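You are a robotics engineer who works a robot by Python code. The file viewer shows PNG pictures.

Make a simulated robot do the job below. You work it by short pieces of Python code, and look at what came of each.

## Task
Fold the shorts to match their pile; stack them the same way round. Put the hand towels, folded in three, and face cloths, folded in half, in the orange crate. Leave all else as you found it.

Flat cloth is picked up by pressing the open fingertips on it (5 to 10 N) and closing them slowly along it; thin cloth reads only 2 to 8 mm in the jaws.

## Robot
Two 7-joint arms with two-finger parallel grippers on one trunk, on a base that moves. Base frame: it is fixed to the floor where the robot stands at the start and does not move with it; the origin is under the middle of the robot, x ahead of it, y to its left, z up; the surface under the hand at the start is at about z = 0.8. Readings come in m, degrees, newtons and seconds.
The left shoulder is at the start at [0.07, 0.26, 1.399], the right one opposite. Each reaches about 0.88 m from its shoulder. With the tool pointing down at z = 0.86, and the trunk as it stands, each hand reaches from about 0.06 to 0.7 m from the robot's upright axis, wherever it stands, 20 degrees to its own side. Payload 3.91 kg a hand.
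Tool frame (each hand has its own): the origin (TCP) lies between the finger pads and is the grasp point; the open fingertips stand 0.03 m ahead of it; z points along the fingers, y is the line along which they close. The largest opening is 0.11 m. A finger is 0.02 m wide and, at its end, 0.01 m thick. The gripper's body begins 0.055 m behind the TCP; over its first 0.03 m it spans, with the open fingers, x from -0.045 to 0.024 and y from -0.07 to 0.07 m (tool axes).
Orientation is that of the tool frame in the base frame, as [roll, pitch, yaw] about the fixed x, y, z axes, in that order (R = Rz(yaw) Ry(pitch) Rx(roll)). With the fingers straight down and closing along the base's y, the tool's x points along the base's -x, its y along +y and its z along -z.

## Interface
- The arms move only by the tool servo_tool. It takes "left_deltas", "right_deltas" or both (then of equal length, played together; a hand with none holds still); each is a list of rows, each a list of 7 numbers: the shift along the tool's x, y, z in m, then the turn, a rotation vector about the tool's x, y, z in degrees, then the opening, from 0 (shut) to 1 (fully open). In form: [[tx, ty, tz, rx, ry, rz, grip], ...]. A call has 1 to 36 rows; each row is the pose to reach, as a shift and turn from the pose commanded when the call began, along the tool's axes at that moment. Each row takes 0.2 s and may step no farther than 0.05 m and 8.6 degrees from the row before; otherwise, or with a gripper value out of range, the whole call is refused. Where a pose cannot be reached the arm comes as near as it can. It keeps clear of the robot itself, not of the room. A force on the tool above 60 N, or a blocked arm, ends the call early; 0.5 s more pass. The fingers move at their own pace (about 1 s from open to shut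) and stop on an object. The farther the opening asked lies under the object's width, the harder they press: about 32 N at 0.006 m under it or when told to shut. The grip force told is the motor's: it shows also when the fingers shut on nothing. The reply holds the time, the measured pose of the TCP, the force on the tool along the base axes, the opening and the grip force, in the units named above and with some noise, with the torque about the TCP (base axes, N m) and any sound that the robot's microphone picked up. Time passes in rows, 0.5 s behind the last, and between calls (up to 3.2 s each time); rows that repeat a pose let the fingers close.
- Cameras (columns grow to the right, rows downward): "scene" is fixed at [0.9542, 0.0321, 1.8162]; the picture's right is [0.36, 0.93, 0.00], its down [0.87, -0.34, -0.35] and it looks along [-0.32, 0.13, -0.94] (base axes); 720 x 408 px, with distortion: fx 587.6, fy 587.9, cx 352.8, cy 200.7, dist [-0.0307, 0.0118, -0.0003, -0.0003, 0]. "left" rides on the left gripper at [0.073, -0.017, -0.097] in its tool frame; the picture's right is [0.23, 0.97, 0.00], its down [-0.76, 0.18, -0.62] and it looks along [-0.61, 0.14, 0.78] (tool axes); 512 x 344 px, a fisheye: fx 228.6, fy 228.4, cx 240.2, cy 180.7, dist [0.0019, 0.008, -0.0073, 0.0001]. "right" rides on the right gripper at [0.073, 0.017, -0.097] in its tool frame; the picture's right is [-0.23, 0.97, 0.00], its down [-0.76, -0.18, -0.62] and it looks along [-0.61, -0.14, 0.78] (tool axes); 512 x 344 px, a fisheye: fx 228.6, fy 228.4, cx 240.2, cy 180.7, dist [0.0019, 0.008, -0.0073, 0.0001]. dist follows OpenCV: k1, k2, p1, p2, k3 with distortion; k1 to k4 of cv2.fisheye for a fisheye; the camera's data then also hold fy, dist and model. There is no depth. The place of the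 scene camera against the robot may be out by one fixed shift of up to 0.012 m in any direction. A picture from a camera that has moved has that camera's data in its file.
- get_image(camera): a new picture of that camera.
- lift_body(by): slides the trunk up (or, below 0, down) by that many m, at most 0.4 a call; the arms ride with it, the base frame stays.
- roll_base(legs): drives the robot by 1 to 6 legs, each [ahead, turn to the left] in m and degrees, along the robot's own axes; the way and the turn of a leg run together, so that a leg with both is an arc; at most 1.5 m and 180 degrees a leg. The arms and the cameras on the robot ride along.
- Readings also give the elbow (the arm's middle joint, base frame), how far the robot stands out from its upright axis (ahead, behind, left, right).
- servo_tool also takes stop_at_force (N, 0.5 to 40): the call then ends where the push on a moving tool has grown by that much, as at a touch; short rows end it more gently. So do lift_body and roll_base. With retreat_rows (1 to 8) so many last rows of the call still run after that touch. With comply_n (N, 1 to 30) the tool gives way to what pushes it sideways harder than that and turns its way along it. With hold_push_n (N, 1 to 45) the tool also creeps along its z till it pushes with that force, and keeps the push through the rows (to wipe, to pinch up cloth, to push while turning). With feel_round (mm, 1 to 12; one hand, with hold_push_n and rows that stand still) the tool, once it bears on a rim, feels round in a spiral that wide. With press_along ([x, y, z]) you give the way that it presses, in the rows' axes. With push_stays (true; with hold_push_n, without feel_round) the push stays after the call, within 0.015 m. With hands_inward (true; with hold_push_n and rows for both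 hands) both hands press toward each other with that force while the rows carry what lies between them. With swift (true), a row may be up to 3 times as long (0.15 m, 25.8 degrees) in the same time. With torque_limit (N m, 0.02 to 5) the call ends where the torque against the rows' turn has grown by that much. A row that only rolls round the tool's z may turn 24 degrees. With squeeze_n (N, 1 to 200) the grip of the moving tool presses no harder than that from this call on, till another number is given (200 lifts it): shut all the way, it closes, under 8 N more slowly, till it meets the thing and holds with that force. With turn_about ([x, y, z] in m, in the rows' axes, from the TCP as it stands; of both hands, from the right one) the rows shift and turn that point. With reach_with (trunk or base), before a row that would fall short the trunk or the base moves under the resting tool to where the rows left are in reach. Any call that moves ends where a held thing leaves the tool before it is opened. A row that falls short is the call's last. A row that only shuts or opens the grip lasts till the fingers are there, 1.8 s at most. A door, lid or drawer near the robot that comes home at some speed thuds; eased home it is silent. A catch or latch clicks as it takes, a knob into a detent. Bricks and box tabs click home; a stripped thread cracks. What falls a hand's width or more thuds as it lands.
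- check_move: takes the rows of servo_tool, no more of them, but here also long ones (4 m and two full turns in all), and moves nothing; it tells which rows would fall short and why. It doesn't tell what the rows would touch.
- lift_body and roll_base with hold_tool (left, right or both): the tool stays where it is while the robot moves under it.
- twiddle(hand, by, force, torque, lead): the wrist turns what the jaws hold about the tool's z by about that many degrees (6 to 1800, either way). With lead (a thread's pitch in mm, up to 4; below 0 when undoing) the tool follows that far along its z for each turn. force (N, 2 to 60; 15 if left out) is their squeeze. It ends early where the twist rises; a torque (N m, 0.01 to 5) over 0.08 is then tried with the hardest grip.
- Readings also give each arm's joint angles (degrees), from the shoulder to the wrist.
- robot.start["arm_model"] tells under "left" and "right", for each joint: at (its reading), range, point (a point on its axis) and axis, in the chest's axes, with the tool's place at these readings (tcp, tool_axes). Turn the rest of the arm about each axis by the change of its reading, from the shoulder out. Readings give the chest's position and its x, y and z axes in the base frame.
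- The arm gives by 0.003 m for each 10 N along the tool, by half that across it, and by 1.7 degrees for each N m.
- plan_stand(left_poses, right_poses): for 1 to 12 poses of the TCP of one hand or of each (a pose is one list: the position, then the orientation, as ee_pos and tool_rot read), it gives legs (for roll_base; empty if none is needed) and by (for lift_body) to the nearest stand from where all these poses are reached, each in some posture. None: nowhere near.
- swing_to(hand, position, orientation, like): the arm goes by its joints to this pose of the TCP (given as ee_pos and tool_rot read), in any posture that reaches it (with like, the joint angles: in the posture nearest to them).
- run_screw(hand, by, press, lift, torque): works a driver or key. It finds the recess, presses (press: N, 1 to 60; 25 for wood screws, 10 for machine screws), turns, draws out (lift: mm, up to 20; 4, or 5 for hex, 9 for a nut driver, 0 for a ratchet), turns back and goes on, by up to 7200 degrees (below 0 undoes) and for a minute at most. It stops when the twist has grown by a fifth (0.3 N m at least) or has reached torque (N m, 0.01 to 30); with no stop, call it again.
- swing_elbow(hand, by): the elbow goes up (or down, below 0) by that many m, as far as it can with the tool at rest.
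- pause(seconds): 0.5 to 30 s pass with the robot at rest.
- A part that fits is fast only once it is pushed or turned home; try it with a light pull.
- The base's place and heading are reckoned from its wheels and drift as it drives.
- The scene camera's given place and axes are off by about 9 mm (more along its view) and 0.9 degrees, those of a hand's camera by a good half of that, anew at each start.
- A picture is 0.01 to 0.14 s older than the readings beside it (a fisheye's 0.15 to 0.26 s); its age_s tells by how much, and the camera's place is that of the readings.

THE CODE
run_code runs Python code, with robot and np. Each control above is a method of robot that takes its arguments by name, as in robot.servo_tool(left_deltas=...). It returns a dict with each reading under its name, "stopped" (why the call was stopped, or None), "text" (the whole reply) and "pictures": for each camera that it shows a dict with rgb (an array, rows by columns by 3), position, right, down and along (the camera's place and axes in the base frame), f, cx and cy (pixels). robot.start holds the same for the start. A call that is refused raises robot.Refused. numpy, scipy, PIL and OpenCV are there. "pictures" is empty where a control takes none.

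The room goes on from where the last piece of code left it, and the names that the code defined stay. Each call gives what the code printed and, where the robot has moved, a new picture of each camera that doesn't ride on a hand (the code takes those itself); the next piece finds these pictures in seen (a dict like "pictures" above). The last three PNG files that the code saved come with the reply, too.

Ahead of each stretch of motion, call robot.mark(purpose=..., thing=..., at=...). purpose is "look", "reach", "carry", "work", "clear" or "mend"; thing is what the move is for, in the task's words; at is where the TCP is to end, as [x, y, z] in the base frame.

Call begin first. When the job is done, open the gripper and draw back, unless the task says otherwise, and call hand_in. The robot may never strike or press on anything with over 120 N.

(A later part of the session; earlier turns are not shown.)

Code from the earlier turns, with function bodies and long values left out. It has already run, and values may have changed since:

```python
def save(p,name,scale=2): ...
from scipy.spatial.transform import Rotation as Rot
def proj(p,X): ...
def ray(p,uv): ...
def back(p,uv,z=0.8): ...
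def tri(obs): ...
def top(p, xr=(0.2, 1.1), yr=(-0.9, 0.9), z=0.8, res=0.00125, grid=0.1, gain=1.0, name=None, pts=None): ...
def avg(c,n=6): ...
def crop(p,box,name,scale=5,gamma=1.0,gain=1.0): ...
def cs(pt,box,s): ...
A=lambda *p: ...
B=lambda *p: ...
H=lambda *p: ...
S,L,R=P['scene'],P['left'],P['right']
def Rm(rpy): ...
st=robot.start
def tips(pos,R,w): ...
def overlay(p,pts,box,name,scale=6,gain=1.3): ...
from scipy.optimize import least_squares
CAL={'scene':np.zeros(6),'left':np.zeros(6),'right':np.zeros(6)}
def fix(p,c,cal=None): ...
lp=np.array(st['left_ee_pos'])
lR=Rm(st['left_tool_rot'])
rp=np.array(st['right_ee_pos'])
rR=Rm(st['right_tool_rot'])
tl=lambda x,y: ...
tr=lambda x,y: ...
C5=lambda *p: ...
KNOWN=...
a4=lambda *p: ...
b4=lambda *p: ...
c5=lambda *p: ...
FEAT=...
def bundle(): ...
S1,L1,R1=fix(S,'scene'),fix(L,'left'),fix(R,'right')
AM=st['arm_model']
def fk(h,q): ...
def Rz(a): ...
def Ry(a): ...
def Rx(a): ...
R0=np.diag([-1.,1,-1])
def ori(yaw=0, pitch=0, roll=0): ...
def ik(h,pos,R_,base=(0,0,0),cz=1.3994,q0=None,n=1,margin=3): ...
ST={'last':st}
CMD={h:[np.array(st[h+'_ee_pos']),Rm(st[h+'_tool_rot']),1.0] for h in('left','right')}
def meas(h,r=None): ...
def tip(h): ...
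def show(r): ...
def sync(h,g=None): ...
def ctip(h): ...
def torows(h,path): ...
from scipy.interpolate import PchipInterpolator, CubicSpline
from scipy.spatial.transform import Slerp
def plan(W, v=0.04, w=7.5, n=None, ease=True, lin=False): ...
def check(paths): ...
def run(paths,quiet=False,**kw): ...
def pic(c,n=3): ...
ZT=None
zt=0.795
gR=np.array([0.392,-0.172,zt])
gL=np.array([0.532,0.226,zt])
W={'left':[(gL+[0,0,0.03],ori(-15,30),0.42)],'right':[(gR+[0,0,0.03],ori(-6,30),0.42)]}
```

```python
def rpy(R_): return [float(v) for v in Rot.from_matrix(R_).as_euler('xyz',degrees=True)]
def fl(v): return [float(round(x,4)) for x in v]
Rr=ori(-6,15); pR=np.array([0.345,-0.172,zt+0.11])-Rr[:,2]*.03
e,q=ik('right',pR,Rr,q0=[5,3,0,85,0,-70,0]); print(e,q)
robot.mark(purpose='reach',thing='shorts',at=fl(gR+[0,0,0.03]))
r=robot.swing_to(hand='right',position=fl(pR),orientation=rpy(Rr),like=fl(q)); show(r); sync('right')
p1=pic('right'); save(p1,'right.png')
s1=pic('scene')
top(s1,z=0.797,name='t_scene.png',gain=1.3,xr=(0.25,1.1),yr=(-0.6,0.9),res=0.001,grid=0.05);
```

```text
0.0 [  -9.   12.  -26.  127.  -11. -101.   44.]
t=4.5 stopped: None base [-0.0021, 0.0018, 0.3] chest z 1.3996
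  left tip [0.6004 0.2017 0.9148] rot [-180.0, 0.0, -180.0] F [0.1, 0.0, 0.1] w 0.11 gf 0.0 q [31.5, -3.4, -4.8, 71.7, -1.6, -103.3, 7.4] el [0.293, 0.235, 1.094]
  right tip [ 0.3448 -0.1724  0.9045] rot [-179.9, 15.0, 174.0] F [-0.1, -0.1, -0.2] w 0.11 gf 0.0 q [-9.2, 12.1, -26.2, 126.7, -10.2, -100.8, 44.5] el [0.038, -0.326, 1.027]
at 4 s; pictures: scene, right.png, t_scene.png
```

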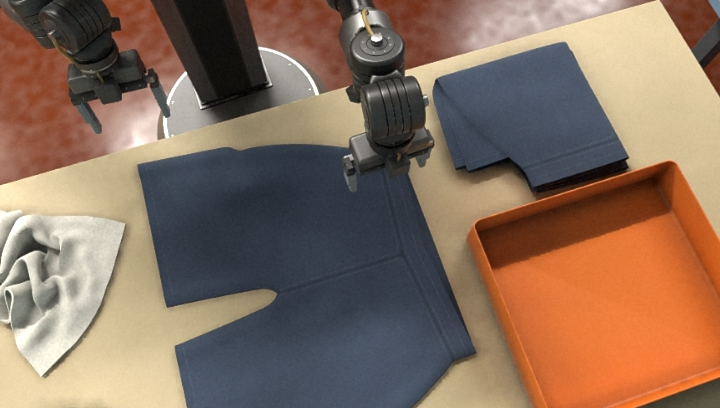

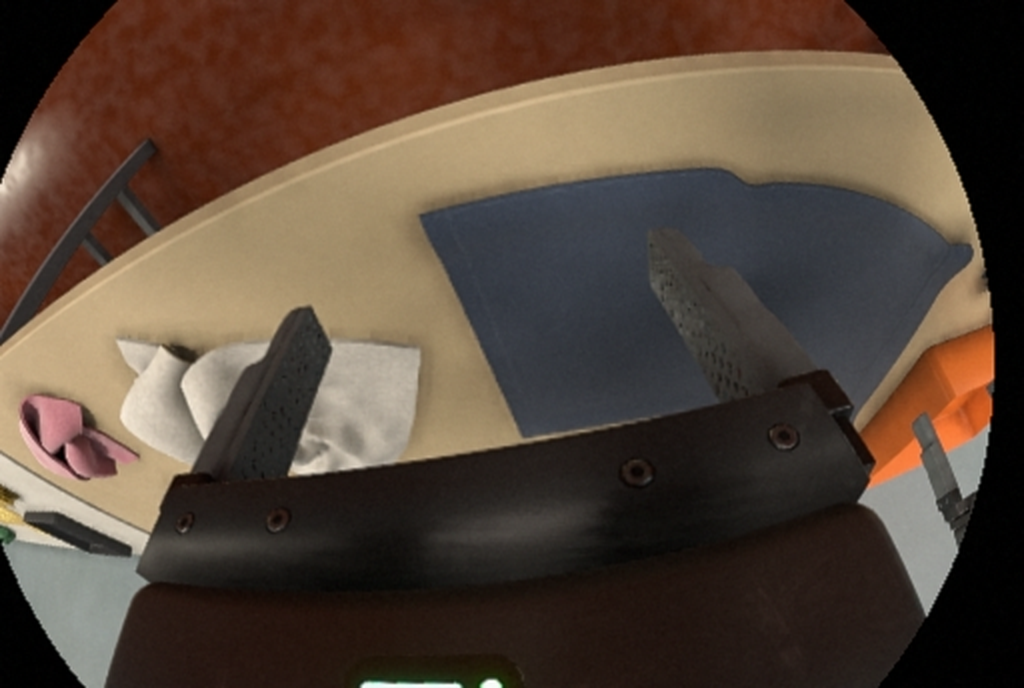

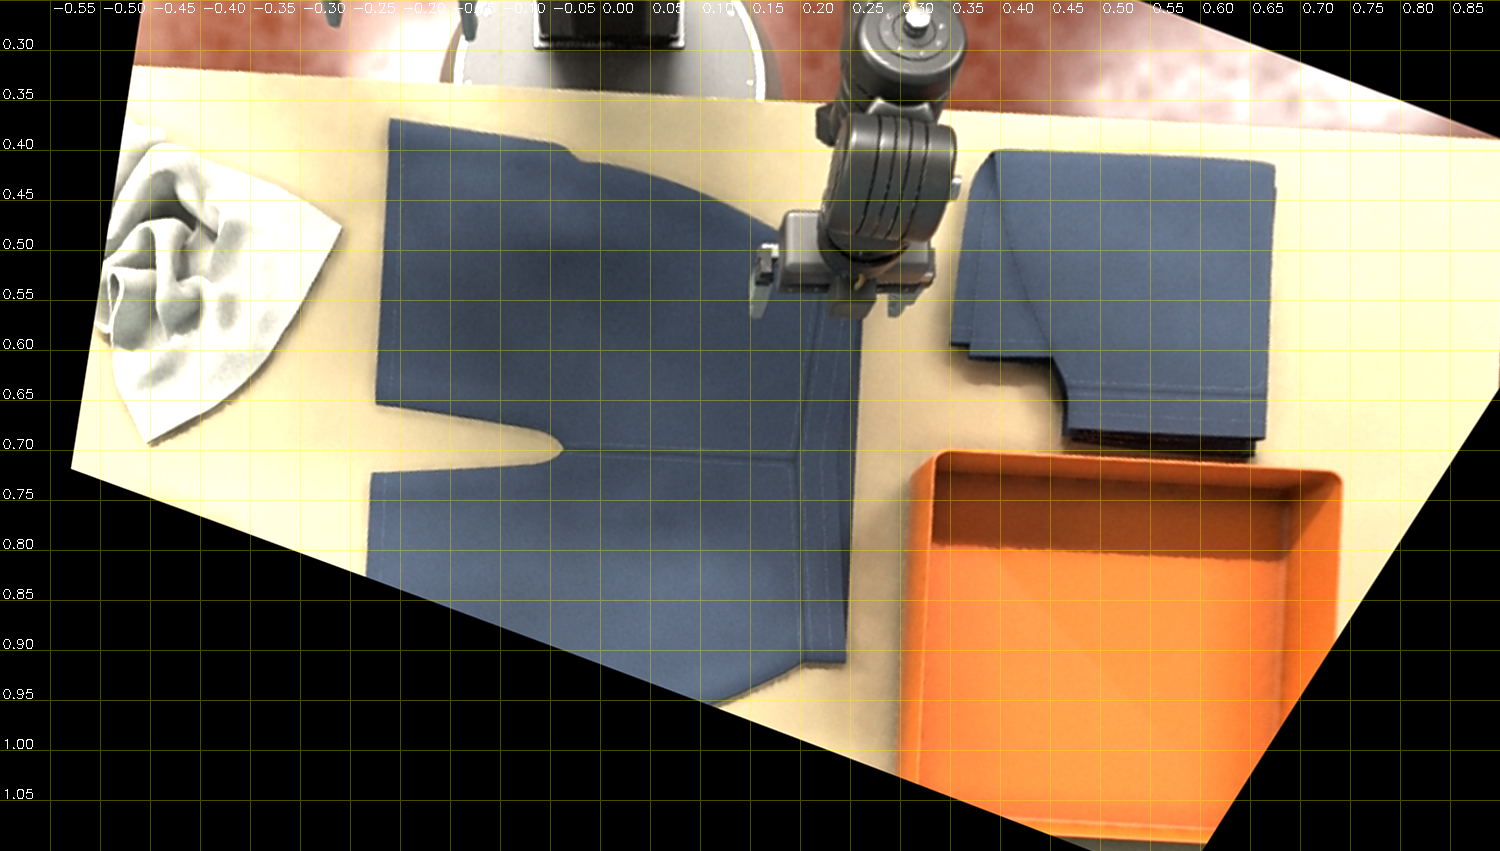

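```python
R2=avg('right'); S2=avg('scene')
crop(R2,(190,60,512,240),'a.png',5,0.8,1.8)
rp2,rR2=meas('right')
overlay(fix(S2,'scene'),tips(rp2,rR2,0.11),(60,70,190,150),'b.png',10);
top(fix(R2,'right'),z=0.797,name='c.png',gain=1.3,xr=(0.2,0.8),yr=(-1.1,0.4),res=0.001,grid=0.05);
print('leg foot',back(p1,[H(152,142)],0.0))
```

```text
leg foot [[ 0.32325779 -0.98519559  0.        ]]
at 4 s; pictures: a.png, b.png, c.png
```

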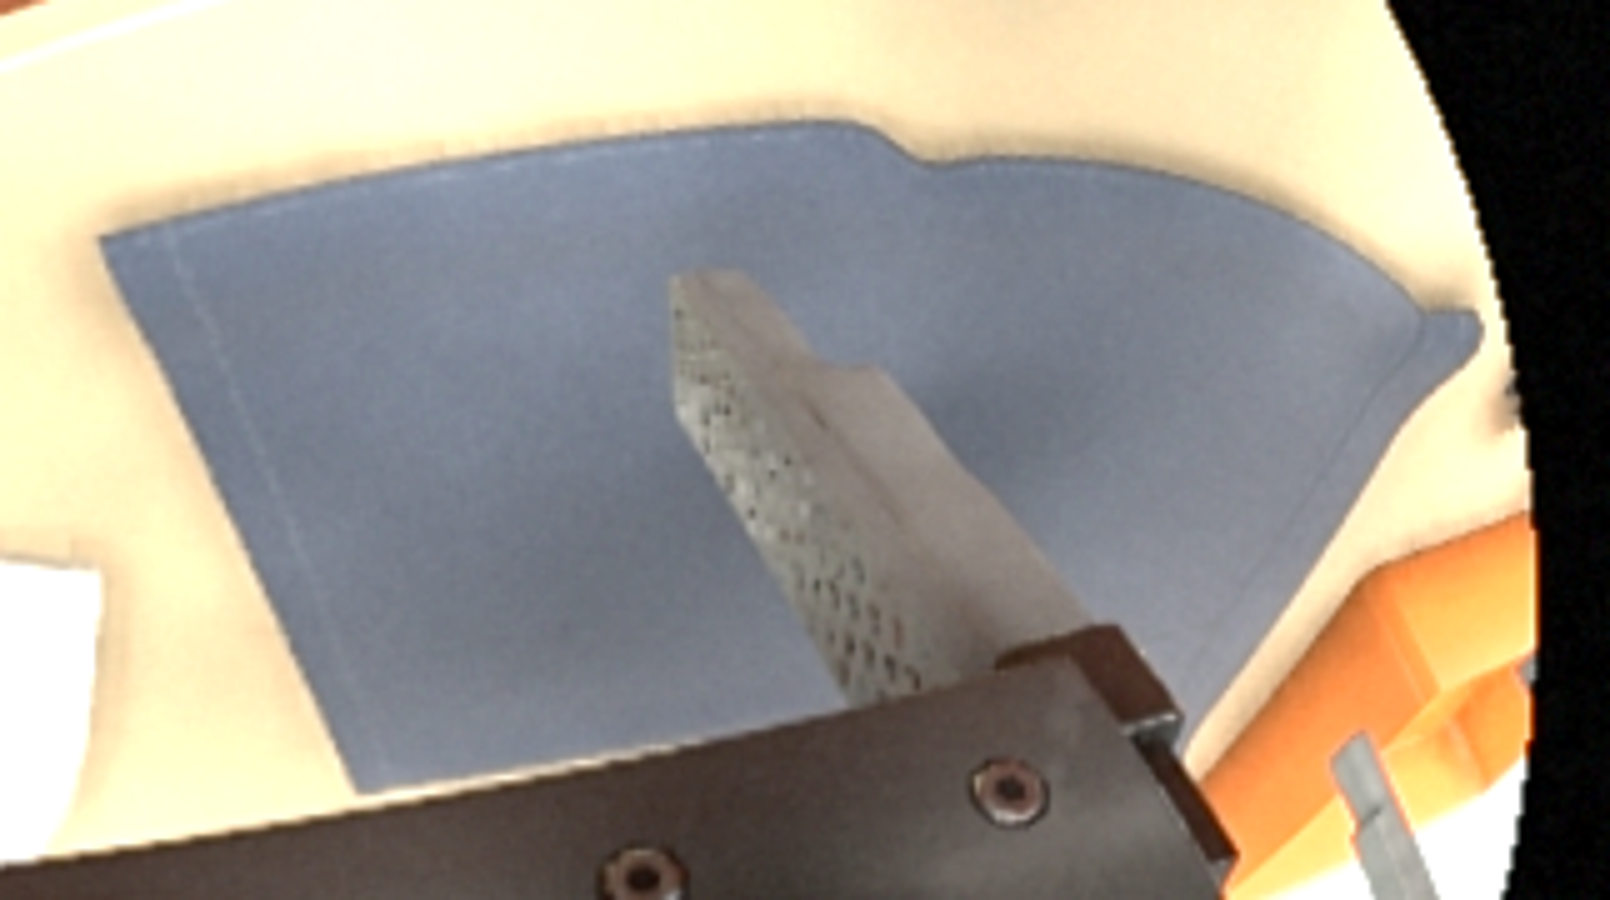

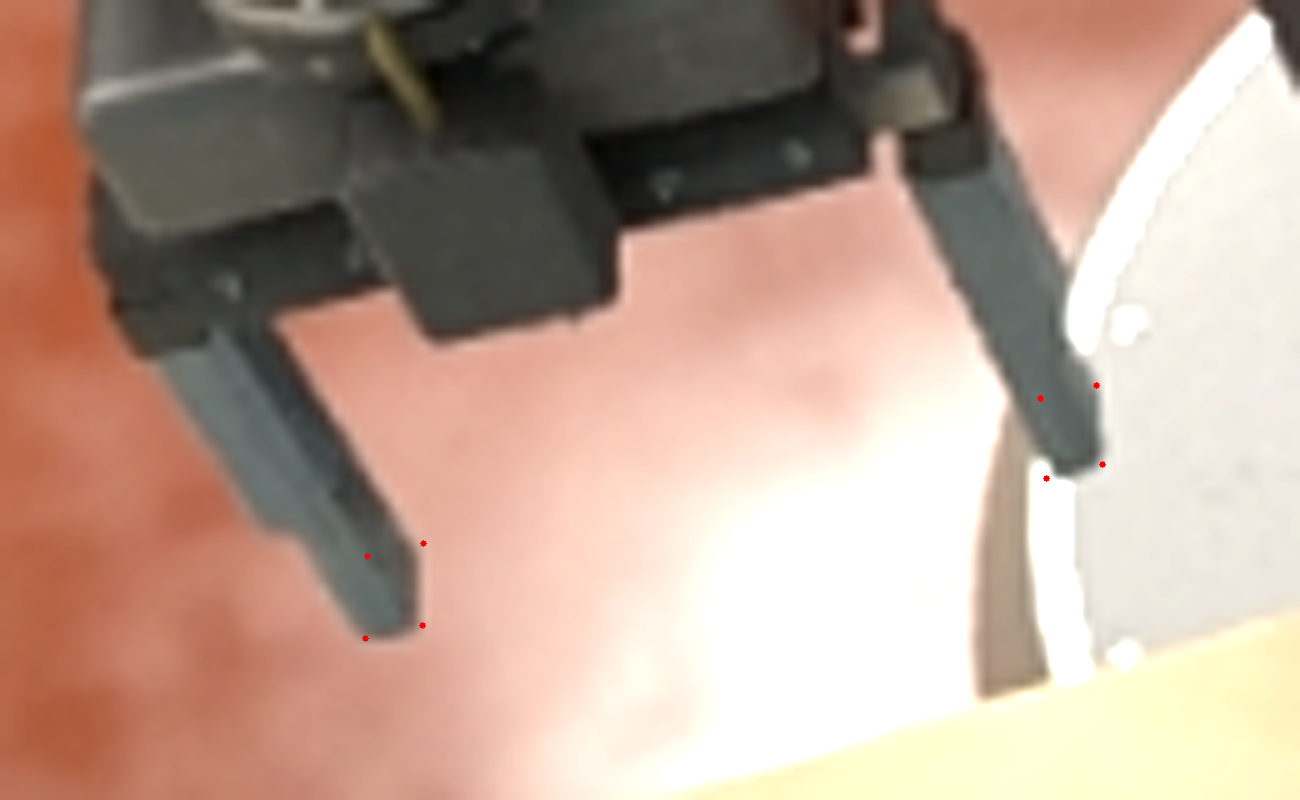

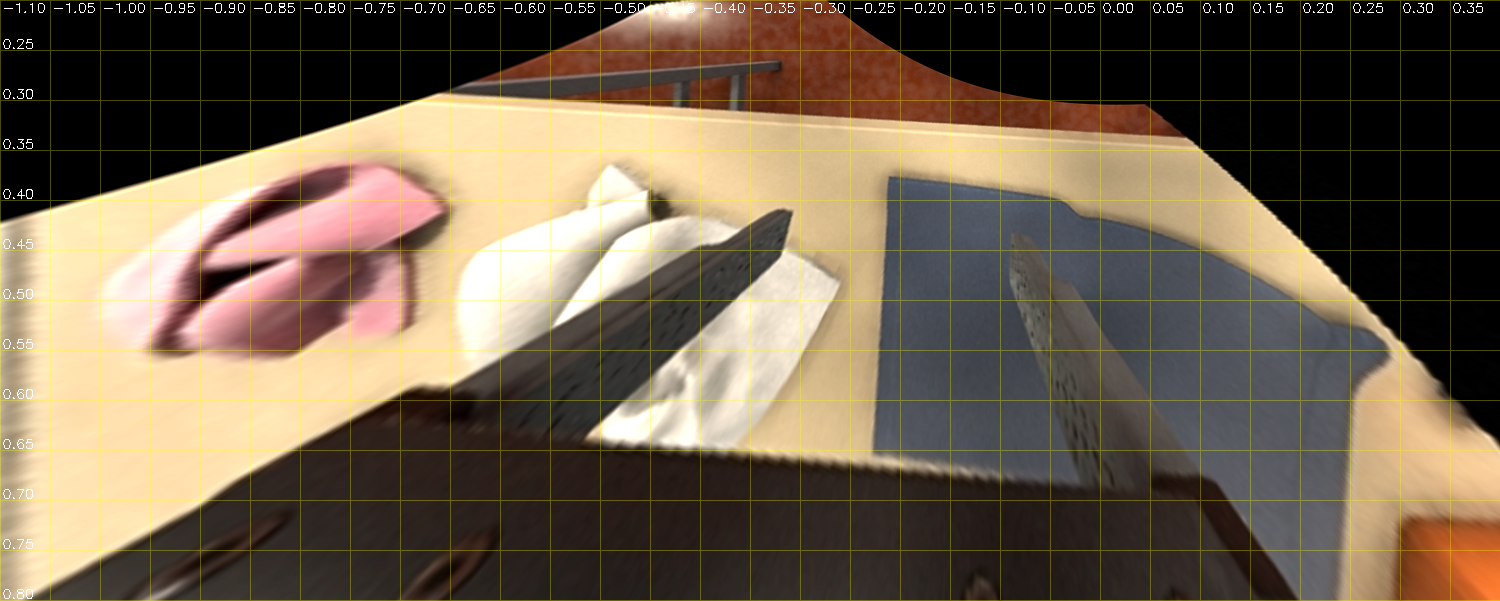

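```python
g5=lambda *p:cs(p,(190,60),5)
FEAT['nearhem_out']=('t',[('scene',S,a4(73,181)),('right',R2,g5(98,238))])
FEAT['nearhem_in'][1].append(('right',R2,g5(361,793)))
FEAT['notch']=('t',[('scene',S,a4(480,125)),('right',R2,g5(930,165))])
KNOWN+= [('scene',S2,rp2+rR2@[-.01,-.055,.03],cs((416,632),(60,70),10),1.0),('scene',S2,rp2+rR2@[-.01,.055,.03],cs((1058,478),(60,70),10),1.0)]
bundle()
gR=np.array([0.402,-0.171,zt]); gL=np.array([0.536,0.224,zt])
oL,oR=ori(-15,30),ori(-6,30); g0=0.05/0.11
robot.mark(purpose='reach',thing='shorts',at=fl(gR-oR[:,2]*.03))
W={'left':[(gL+[0,0,0.05],oL,g0),(gL+[0,0,0.022],oL,g0)],'right':[(gR+[0,0,0.05],oR,g0),(gR+[0,0,0.022],oR,g0)]}
run(plan(W,v=0.03))
def down(h): return fl(CMD[h][1].T@[0,0,-1.])
def still(hs,n): return {h:[(ctip(h),CMD[h][1],CMD[h][2])]*n for h in hs}
run(still(['left','right'],8),hold_push_n=7,press_along=down('left'))
save(pic('left'),'left.png');save(pic('right'),'right.png')
```

```text
cost 23.564895587777833 111 zt 0.7965424945451072
scene [ -2.  -10.2   9.8] [ 0.04 -1.35 -0.46]
left [-2.7 -2.5 -5.6] [ 0.06 -0.03 -0.29]
right [1.4 1.  3.5] [-0.1  -0.3   0.51]
pile_waist_c [0.6937 0.6482 0.8193]
pile_waist_s [0.6844 0.4542 0.8228]
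pile_hem1 [0.5984 0.3436 0.8169]
pile_hem2 [0.6121 0.3618 0.8186]
crotch [ 0.699  -0.0364  0.7983]
farhem_in [ 0.7234 -0.2278  0.7985]
nearhem_in [ 0.6539 -0.2245  0.7986]
waistseam [0.7105 0.1921 0.7994]
waist_far [0.9111 0.2452 0.8008]
waist_far2 [0.9098 0.2052 0.7996]
nearhem_out [ 0.3739 -0.2096  0.801 ]
notch [ 0.4145 -0.0195  0.8001]
t=6.5 stopped: None base [-0.0021, 0.0018, 0.3] chest z 1.3996
  left tip [0.5356 0.2238 0.8167] rot [-179.7, 30.0, 165.4] F [0.2, 0.1, 0.0] w 0.0506 gf 0.0 q [3.2, -6.0, 9.2, 89.8, -13.9, -64.1, -11.1] el [0.122, 0.225, 1.025]
  right tip [ 0.4027 -0.1703  0.8177] rot [180.0, 29.9, 174.1] F [0.2, -0.2, 0.0] w 0.0499 gf 0.1 q [32.7, 33.9, -92.2, 107.1, -7.4, -76.0, 104.0] el [0.248, -0.445, 1.12]
  > left joints allow a turn about the tool's z of: [300.0, -10.0]
  > right joints allow a turn about the tool's z of: [190.0, -360.0]
t=8.4 stopped: None base [-0.0021, 0.0018, 0.3] chest z 1.3997
  left tip [0.5358 0.2242 0.8078] rot [179.9, 30.2, 165.2] F [-0.6, -0.9, 6.2] w 0.0505 gf 0.0 q [3.3, -5.5, 8.5, 87.8, -13.0, -61.9, -11.4] el [0.122, 0.229, 1.025]
  right tip [ 0.402  -0.1702  0.8072] rot [180.0, 30.3, 174.1] F [0.0, -1.0, 7.9] w 0.0499 gf 0.1 q [34.3, 33.1, -96.5, 104.9, -3.8, -74.6, 104.2] el [0.255, -0.441, 1.122]
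  > left joints allow a turn about the tool's z of: [300.0, -10.0]
  > right joints allow a turn about the tool's z of: [190.0, -360.0]
at 8 s; pictures: scene, left.png, right.png
```

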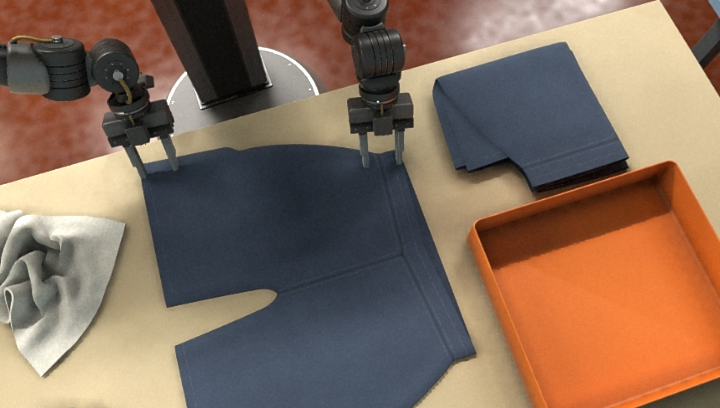

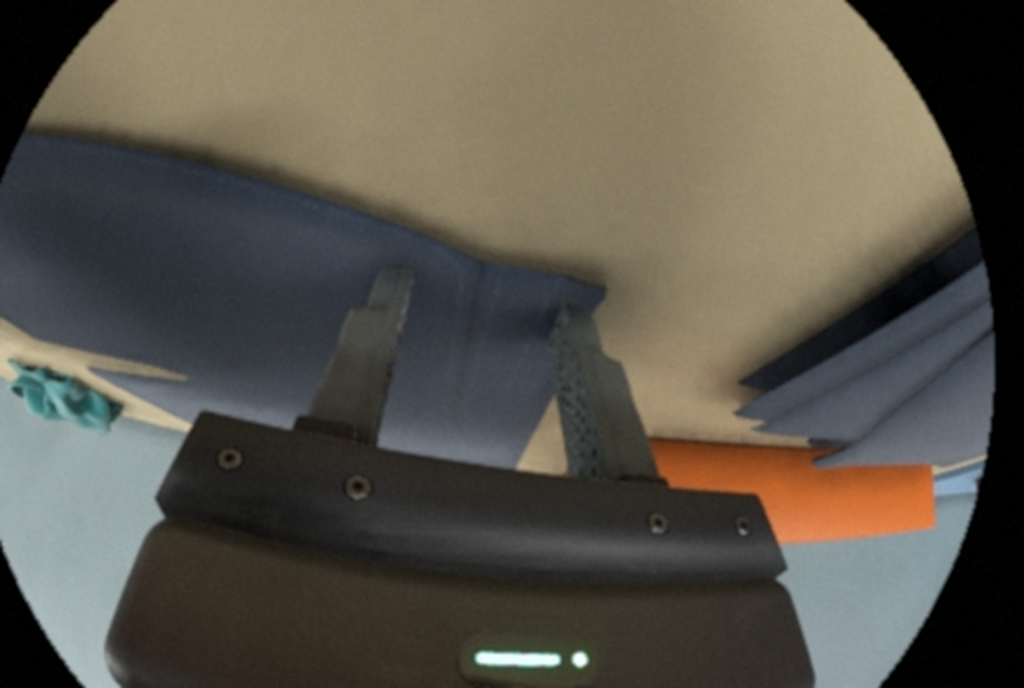

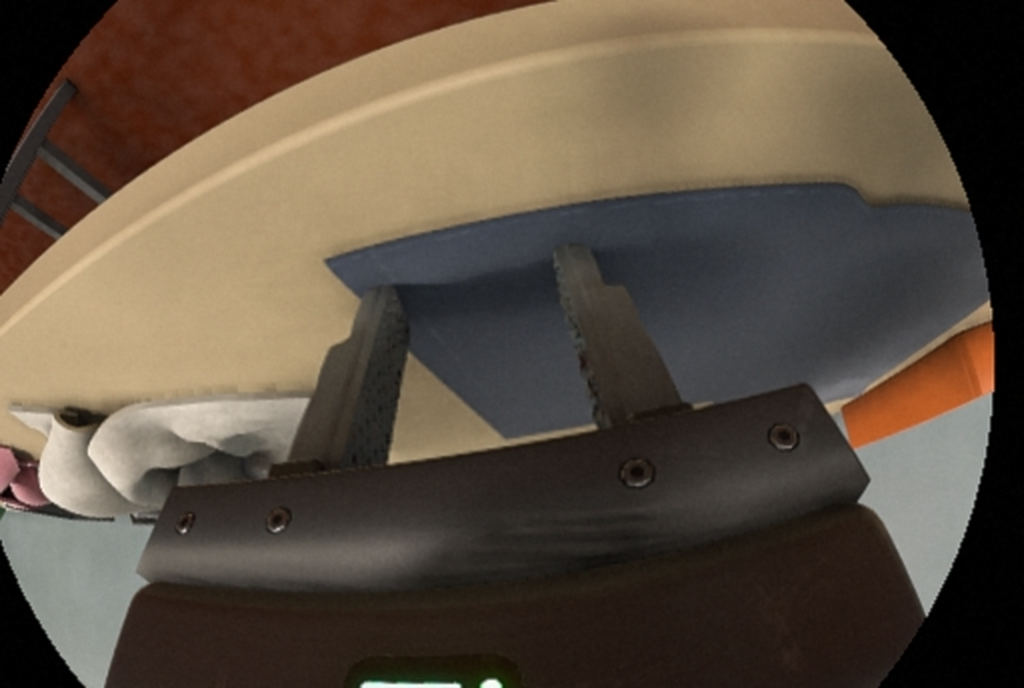

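```python
zt=0.800
def pinch(shift,n=10,force=7,hold=3,g1=0.0):
    # shift: hand -> shift of the TCP along tool y while closing
    paths={}
    for h,s in shift.items():
        t0=ctip(h);R_=CMD[h][1];ga=CMD[h][2]; y=R_[:,1].copy(); y[2]=0
        paths[h]=[(t0+y*s*k/n,R_,ga+(g1-ga)*k/n) for k in range(1,n+1)]; paths[h]+=[paths[h][-1]]*hold
    return run(paths,hold_push_n=force,press_along=down(list(shift)[0]))
pinch({'left':-0.02,'right':0.02})
save(pic('left'),'left.png');save(pic('right'),'right.png')
```

```text
t=11.4 stopped: None base [-0.0021, 0.0018, 0.3] chest z 1.3996
  left tip [0.531  0.2054 0.8079] rot [179.8, 30.6, 164.8] F [1.5, 1.0, 5.4] w 0.0041 gf 31.9 q [2.1, -5.7, 4.7, 88.8, -9.6, -61.3, -11.5] el [0.114, 0.225, 1.024]
  right tip [ 0.4045 -0.1511  0.8073] rot [180.0, 30.3, 174.0] F [-0.9, -1.8, 7.7] w 0.0038 gf 32.0 q [33.2, 30.5, -94.4, 103.7, -4.6, -76.1, 103.4] el [0.255, -0.425, 1.112]
  > left joints allow a turn about the tool's z of: [300.0, -10.0]
  > right joints allow a turn about the tool's z of: [190.0, -360.0]
at 11 s; pictures: scene, left.png, right.png
```

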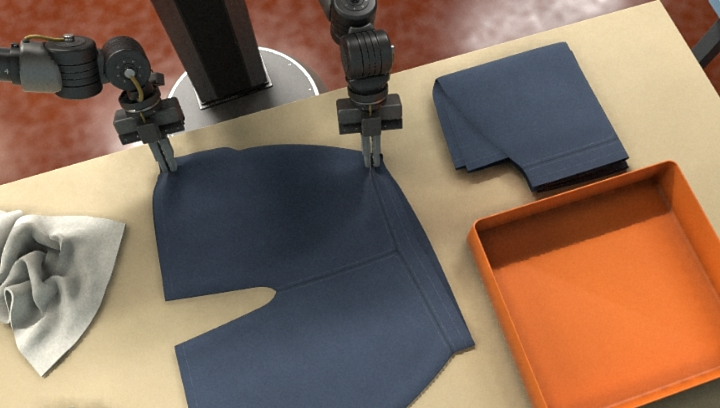

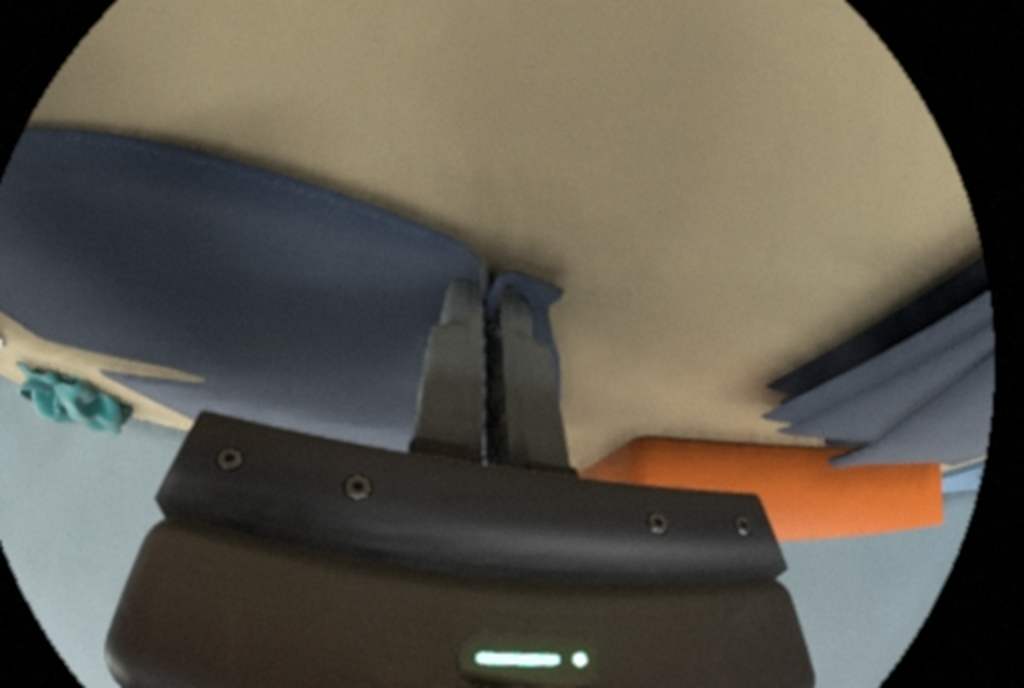

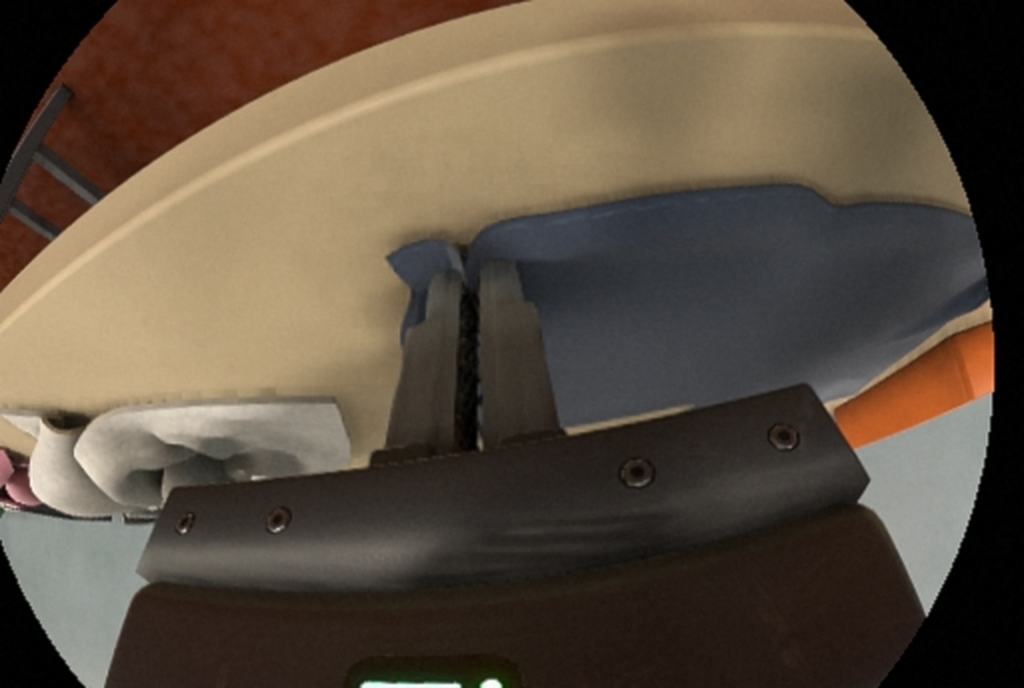

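```python
s=pic('scene')
top(s,z=0.803,name='t_scene.png',gain=1.8,xr=(0.3,1.1),yr=(-0.35,0.4),res=0.0007,grid=0.05);
```

```text
at 11 s; pictures: t_scene.png
```

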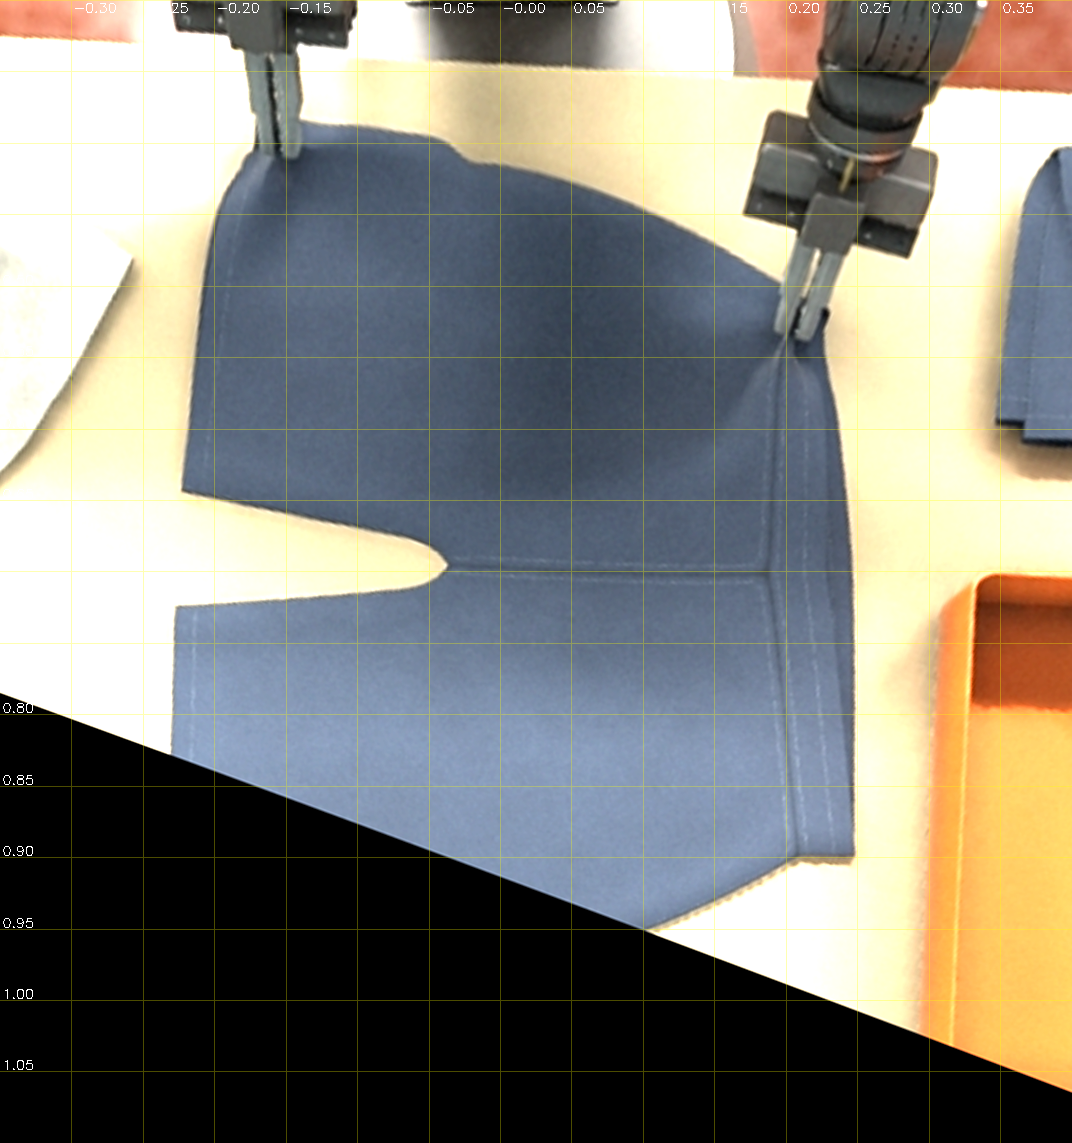

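```python
c0=np.array([0.696,-0.037,0]); e=np.array([0.006,0.225,0]); e/=np.linalg.norm(e); nrm=np.array([e[1],-e[0],0])
FOLD={}
for h,y0 in(('left',-15),('right',-6)):
    t0=ctip(h); cpt=t0-np.array([0.007,0,0]); foot=c0+e*((cpt-c0)@e); Rr=-(cpt-c0)@nrm; FOLD[h]=(foot,Rr,y0); print(h,foot,Rr)
W={}
for h,(foot,Rr,y0) in FOLD.items():
    W[h]=[]
    for th in (12,25,40,55,70,88):
        a=np.radians(th); rr=Rr*(0.985-0.06*np.sin(2*a))
        W[h].append((foot-nrm*rr*np.cos(a)+[0.005*np.cos(a),0,zt+0.006*np.cos(a)+rr*np.sin(a)],ori(y0+(-1.5-y0)*th/90,30-18*th/90),0))
pa=plan(W,v=0.028); r=check(pa)
```

```text
left [0.70233708 0.20064052 0.        ] 0.17843612325384497
right [ 0.69274782 -0.15895666  0.        ] 0.2953998845366769
18 rows: right hand would fall short: row 13, 14, 15, 16, 17, 18 (row 13: the arm would meet the robot's body; short by 0.019 m and 1.0 degrees; another posture of the arm reaches the last pose; with reach_with the robot looks for a place from which the rows are in reach)
at 11 s; pictures: scene
```

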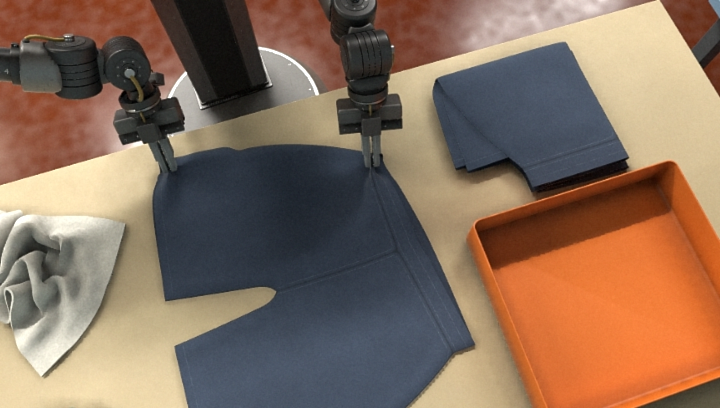

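```python
def up_path(pend,ths=(12,25,40,55,70,88)):
    W={}
    for h,(foot,Rr,y0) in FOLD.items():
        W[h]=[]
        for th in ths:
            a=np.radians(th); rr=Rr*(0.985-0.06*np.sin(2*a))
            W[h].append((foot-nrm*rr*np.cos(a)+[0.005*np.cos(a),0,zt+0.006*np.cos(a)+rr*np.sin(a)],ori(y0+(-1.5-y0)*th/90,30+(pend-30)*th/90),0))
    return plan(W,v=0.028)
for pe in (0,20,25,30,40): print(pe,end=' '); check(up_path(pe))
q=ST['last']['right_joint angles']
for t_,R_,g in up_path(12)['right']:
    e_,q=ik('right',t_-R_[:,2]*.03,R_,q0=q); print(e_,q)
```

```text
0 18 rows: right hand would fall short: row 10, 11, 12, 13, 14, 15, 16, 17, 18 (row 10: joint 6 at its end (1 is at the shoulder); short by 0.009 m and 1.0 degrees; another posture of the arm reaches the last pose; with reach_with the robot looks for a place from which the rows are in reach)
20 18 rows: every row is in reach
25 18 rows: every row is in reach
30 18 rows: every row is in reach
40 18 rows: every row is in reach
0.0 [ 31.  31. -90. 105.  -7. -77. 102.]
0.0 [ 25.  31. -78. 108. -13. -79.  98.]
0.0 [ 16.  28. -60. 112. -19. -83.  87.]
0.0 [  8.  23. -45. 115. -21. -87.  74.]
0.0 [  5.  16. -34. 117. -20. -92.  62.]
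0.0 [  4.  10. -27. 118. -19. -96.  52.]
0.0 [   6.    6.  -22.  118.  -18. -101.   44.]
0.0 [   8.    2.  -19.  118.  -16. -105.   38.]
0.0 [  12.   -1.  -16.  116.  -15. -108.   34.]
0.0 [  16.   -3.  -14.  114.  -14. -111.   30.]
5.9 [  21.    1.  -20.  111.    0. -112.   23.]
12.3 [  24.   -1.  -18.  107.    0. -112.   20.]
16.0 [  28.   -2.  -16.  102.   -0. -112.   18.]
15.9 [  32.   -4.  -14.   97.   -0. -112.   17.]
12.4 [  37.   -5.  -12.   91.   -0. -112.   15.]
5.6 [  42.   -5.  -11.   84.   -0. -112.   14.]
0.0 [  45.   -6.  -10.   79.   -0. -112.   13.]
0.0 [  47.   -6.   -9.   76.    0. -111.   13.]
at 11 s; pictures: scene
```

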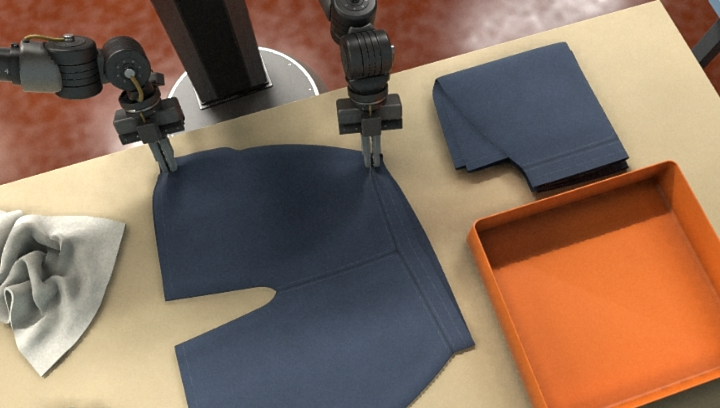

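```python
def dn_pose(h,f,pit):
    foot,Rr,y0=FOLD[h]; a=f*np.pi/2
    rr=Rr*(0.985-0.20*np.sin(2*a))
    return foot+nrm*rr*np.sin(a)+[0,0,zt+0.012*f+rr*np.cos(a)], ori(-1.5+(-1.5-y0)*f,pit)
Q0={'right':[30,0,-10,90,0,-100,10],'left':[30,0,0,90,0,-100,0]}
for bx,cz in((0,1.4),(0.32,1.4),(0.32,1.33),(0.32,1.28),(0.34,1.4)):
  print('base',bx,cz)
  for f,pit in((0.2,30),(0.3,30),(0.4,28),(0.5,22),(0.7,12),(0.85,5),(1,0),(1,-8)):
    o=[]
    for h in('right','left'):
        t_,R_=dn_pose(h,f,pit); e_,q=ik(h,t_-R_[:,2]*.03,R_,(bx,0,0),cz,q0=Q0[h],margin=2); o+=[t_.round(3),e_,q[[3,5]]]
    print('  ',f,pit,*o)
```

```text
base 0 1.4
   0.2 30 [ 0.772 -0.161  1.046] 0.0 [ 62. -80.] [0.75  0.199 0.95 ] 0.0 [ 59. -68.]
   0.3 30 [ 0.803 -0.162  1.02 ] 0.0 [ 46. -69.] [0.769 0.199 0.934] 0.0 [ 48. -62.]
   0.4 28 [ 0.831 -0.163  0.995] 6.1 [ 10. -50.] [0.786 0.198 0.92 ] 0.0 [ 31. -54.]
   0.5 22 [ 0.857 -0.163  0.97 ] 50.0 [ 10. -52.] [0.801 0.198 0.905] 22.4 [ 10. -48.]
   0.7 12 [ 0.909 -0.165  0.919] 135.4 [ 10. -53.] [0.833 0.197 0.875] 84.7 [ 10. -53.]
   0.85 5 [ 0.95  -0.166  0.872] 202.5 [ 10. -53.] [0.857 0.197 0.847] 133.0 [ 10. -55.]
   1 0 [ 0.984 -0.167  0.812] 264.9 [ 10. -51.] [0.878 0.196 0.812] 176.4 [ 10. -55.]
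   1 -8 [ 0.984 -0.167  0.812] 286.3 [ 10. -56.] [0.878 0.196 0.812] 197.8 [ 10. -61.]
base 0.32 1.4
   0.2 30 [ 0.772 -0.161  1.046] 0.0 [ 134. -112.] [0.75  0.199 0.95 ] 0.0 [127. -91.]
   0.3 30 [ 0.803 -0.162  1.02 ] 0.0 [ 126. -104.] [0.769 0.199 0.934] 0.0 [122. -88.]
   0.4 28 [ 0.831 -0.163  0.995] 0.0 [ 118. -100.] [0.786 0.198 0.92 ] 0.0 [117. -88.]
   0.5 22 [ 0.857 -0.163  0.97 ] 0.0 [ 108. -100.] [0.801 0.198 0.905] 0.0 [111. -91.]
   0.7 12 [ 0.909 -0.165  0.919] 0.0 [ 85. -97.] [0.833 0.197 0.875] 0.0 [ 96. -95.]
   0.85 5 [ 0.95  -0.166  0.872] 0.0 [ 59. -88.] [0.857 0.197 0.847] 0.0 [ 81. -94.]
   1 0 [ 0.984 -0.167  0.812] 12.4 [ 10. -63.] [0.878 0.196 0.812] 0.0 [ 65. -89.]
   1 -8 [ 0.984 -0.167  0.812] 35.8 [ 10. -70.] [0.878 0.196 0.812] 0.0 [ 55. -93.]
base 0.32 1.33
   0.2 30 [ 0.772 -0.161  1.046] 37.5 [ 140. -113.] [0.75  0.199 0.95 ] 0.0 [ 136. -105.]
   0.3 30 [ 0.803 -0.162  1.02 ] 17.4 [ 132. -113.] [0.769 0.199 0.934] 0.0 [ 131. -102.]
   0.4 28 [ 0.831 -0.163  0.995] 0.7 [ 125. -113.] [0.786 0.198 0.92 ] 0.0 [ 126. -101.]
   0.5 22 [ 0.857 -0.163  0.97 ] 0.0 [ 115. -113.] [0.801 0.198 0.905] 0.0 [ 120. -105.]
   0.7 12 [ 0.909 -0.165  0.919] 0.0 [  93. -108.] [0.833 0.197 0.875] 0.0 [ 105. -107.]
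   0.85 5 [ 0.95  -0.166  0.872] 0.0 [  71. -101.] [0.857 0.197 0.847] 0.0 [  92. -107.]
   1 0 [ 0.984 -0.167  0.812] 0.0 [ 38. -85.] [0.878 0.196 0.812] 0.0 [  78. -102.]
   1 -8 [ 0.984 -0.167  0.812] 7.3 [ 10. -77.] [0.878 0.196 0.812] 0.0 [  69. -106.]
base 0.32 1.28
   0.2 30 [ 0.772 -0.161  1.046] 69.8 [ 142. -113.] [0.75  0.199 0.95 ] 5.5 [ 142. -113.]
   0.3 30 [ 0.803 -0.162  1.02 ] 48.6 [ 135. -113.] [0.769 0.199 0.934] 0.0 [ 137. -113.]
   0.4 28 [ 0.831 -0.163  0.995] 33.0 [ 127. -113.] [0.786 0.198 0.92 ] 0.0 [ 132. -111.]
   0.5 22 [ 0.857 -0.163  0.97 ] 30.6 [ 117. -113.] [0.801 0.198 0.905] 4.0 [ 125. -113.]
   0.7 12 [ 0.909 -0.165  0.919] 11.6 [  96. -113.] [0.833 0.197 0.875] 12.0 [ 110. -113.]
   0.85 5 [ 0.95  -0.166  0.872] 0.0 [  76. -108.] [0.857 0.197 0.847] 8.2 [  97. -113.]
   1 0 [ 0.984 -0.167  0.812] 0.0 [ 50. -95.] [0.878 0.196 0.812] 0.0 [  85. -111.]
   1 -8 [ 0.984 -0.167  0.812] 0.0 [ 31. -94.] [0.878 0.196 0.812] 7.8 [  76. -113.]
base 0.34 1.4
   0.2 30 [ 0.772 -0.161  1.046] 0.0 [ 137. -113.] [0.75  0.199 0.95 ] 0.0 [130. -91.]
   0.3 30 [ 0.803 -0.162  1.02 ] 0.0 [ 130. -105.] [0.769 0.199 0.934] 0.0 [125. -89.]
   0.4 28 [ 0.831 -0.163  0.995] 0.0 [ 122. -101.] [0.786 0.198 0.92 ] 0.0 [120. -88.]
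   0.5 22 [ 0.857 -0.163  0.97 ] 0.0 [ 112. -101.] [0.801 0.198 0.905] 0.0 [114. -92.]
   0.7 12 [ 0.909 -0.165  0.919] 0.0 [ 89. -98.] [0.833 0.197 0.875] 0.0 [100. -96.]
   0.85 5 [ 0.95  -0.166  0.872] 0.0 [ 66. -91.] [0.857 0.197 0.847] 0.0 [ 86. -96.]
   1 0 [ 0.984 -0.167  0.812] 0.0 [ 21. -69.] [0.878 0.196 0.812] 0.0 [ 70. -91.]
   1 -8 [ 0.984 -0.167  0.812] 21.1 [ 10. -70.] [0.878 0.196 0.812] 0.0 [ 62. -95.]
at 11 s; pictures: none, as the robot has not moved
```

```python
W={}
for h,(foot,Rr,y0) in FOLD.items():
    W[h]=[]
    for th in (12,25,40,55,70,88):
        a=np.radians(th); rr=Rr*(0.985-0.06*np.sin(2*a))
        W[h].append((foot-nrm*rr*np.cos(a)+[0.005*np.cos(a),0,zt+0.006*np.cos(a)+rr*np.sin(a)],ori(y0+(-1.5-y0)*th/90,30),0))
    for f in (0.12,0.27): W[h].append(dn_pose(h,f,30)+(0,))
pa=plan(W,v=0.028); r=check(pa)
if 'every row' in r['text']:
    robot.mark(purpose='work',thing='shorts',at=fl(dn_pose('right',1,0)[0]+[0,0,.03]))
    run(pa)
    save(pic('left'),'left.png');save(pic('right'),'right.png');crop(pic('scene'),(100,80,540,408),'a.png',3,0.8,1.6)
```

```text
22 rows: every row is in reach
t=16.1 stopped: None base [-0.0021, 0.0018, 0.3] chest z 1.3991
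  left tip [0.7644 0.1985 0.9324] rot [179.9, 29.6, -178.0] F [-0.2, 0.0, -0.2] w 0.004 gf 32.4 q [42.4, -4.0, -7.9, 49.9, 7.1, -63.1, 4.0] el [0.347, 0.23, 1.142]
  right tip [ 0.7956 -0.161   1.0229] rot [179.9, 29.8, 179.6] F [-0.2, 0.2, -1.0] w 0.0038 gf 32.1 q [52.2, -1.9, -15.1, 49.2, -12.0, -71.0, 26.5] el [0.387, -0.239, 1.191]
  > left joints allow a turn about the tool's z of: [330.0, -110.0]
  > right joints allow a turn about the tool's z of: [250.0, -330.0]
at 17 s; pictures: scene, left.png, right.png, a.png
```

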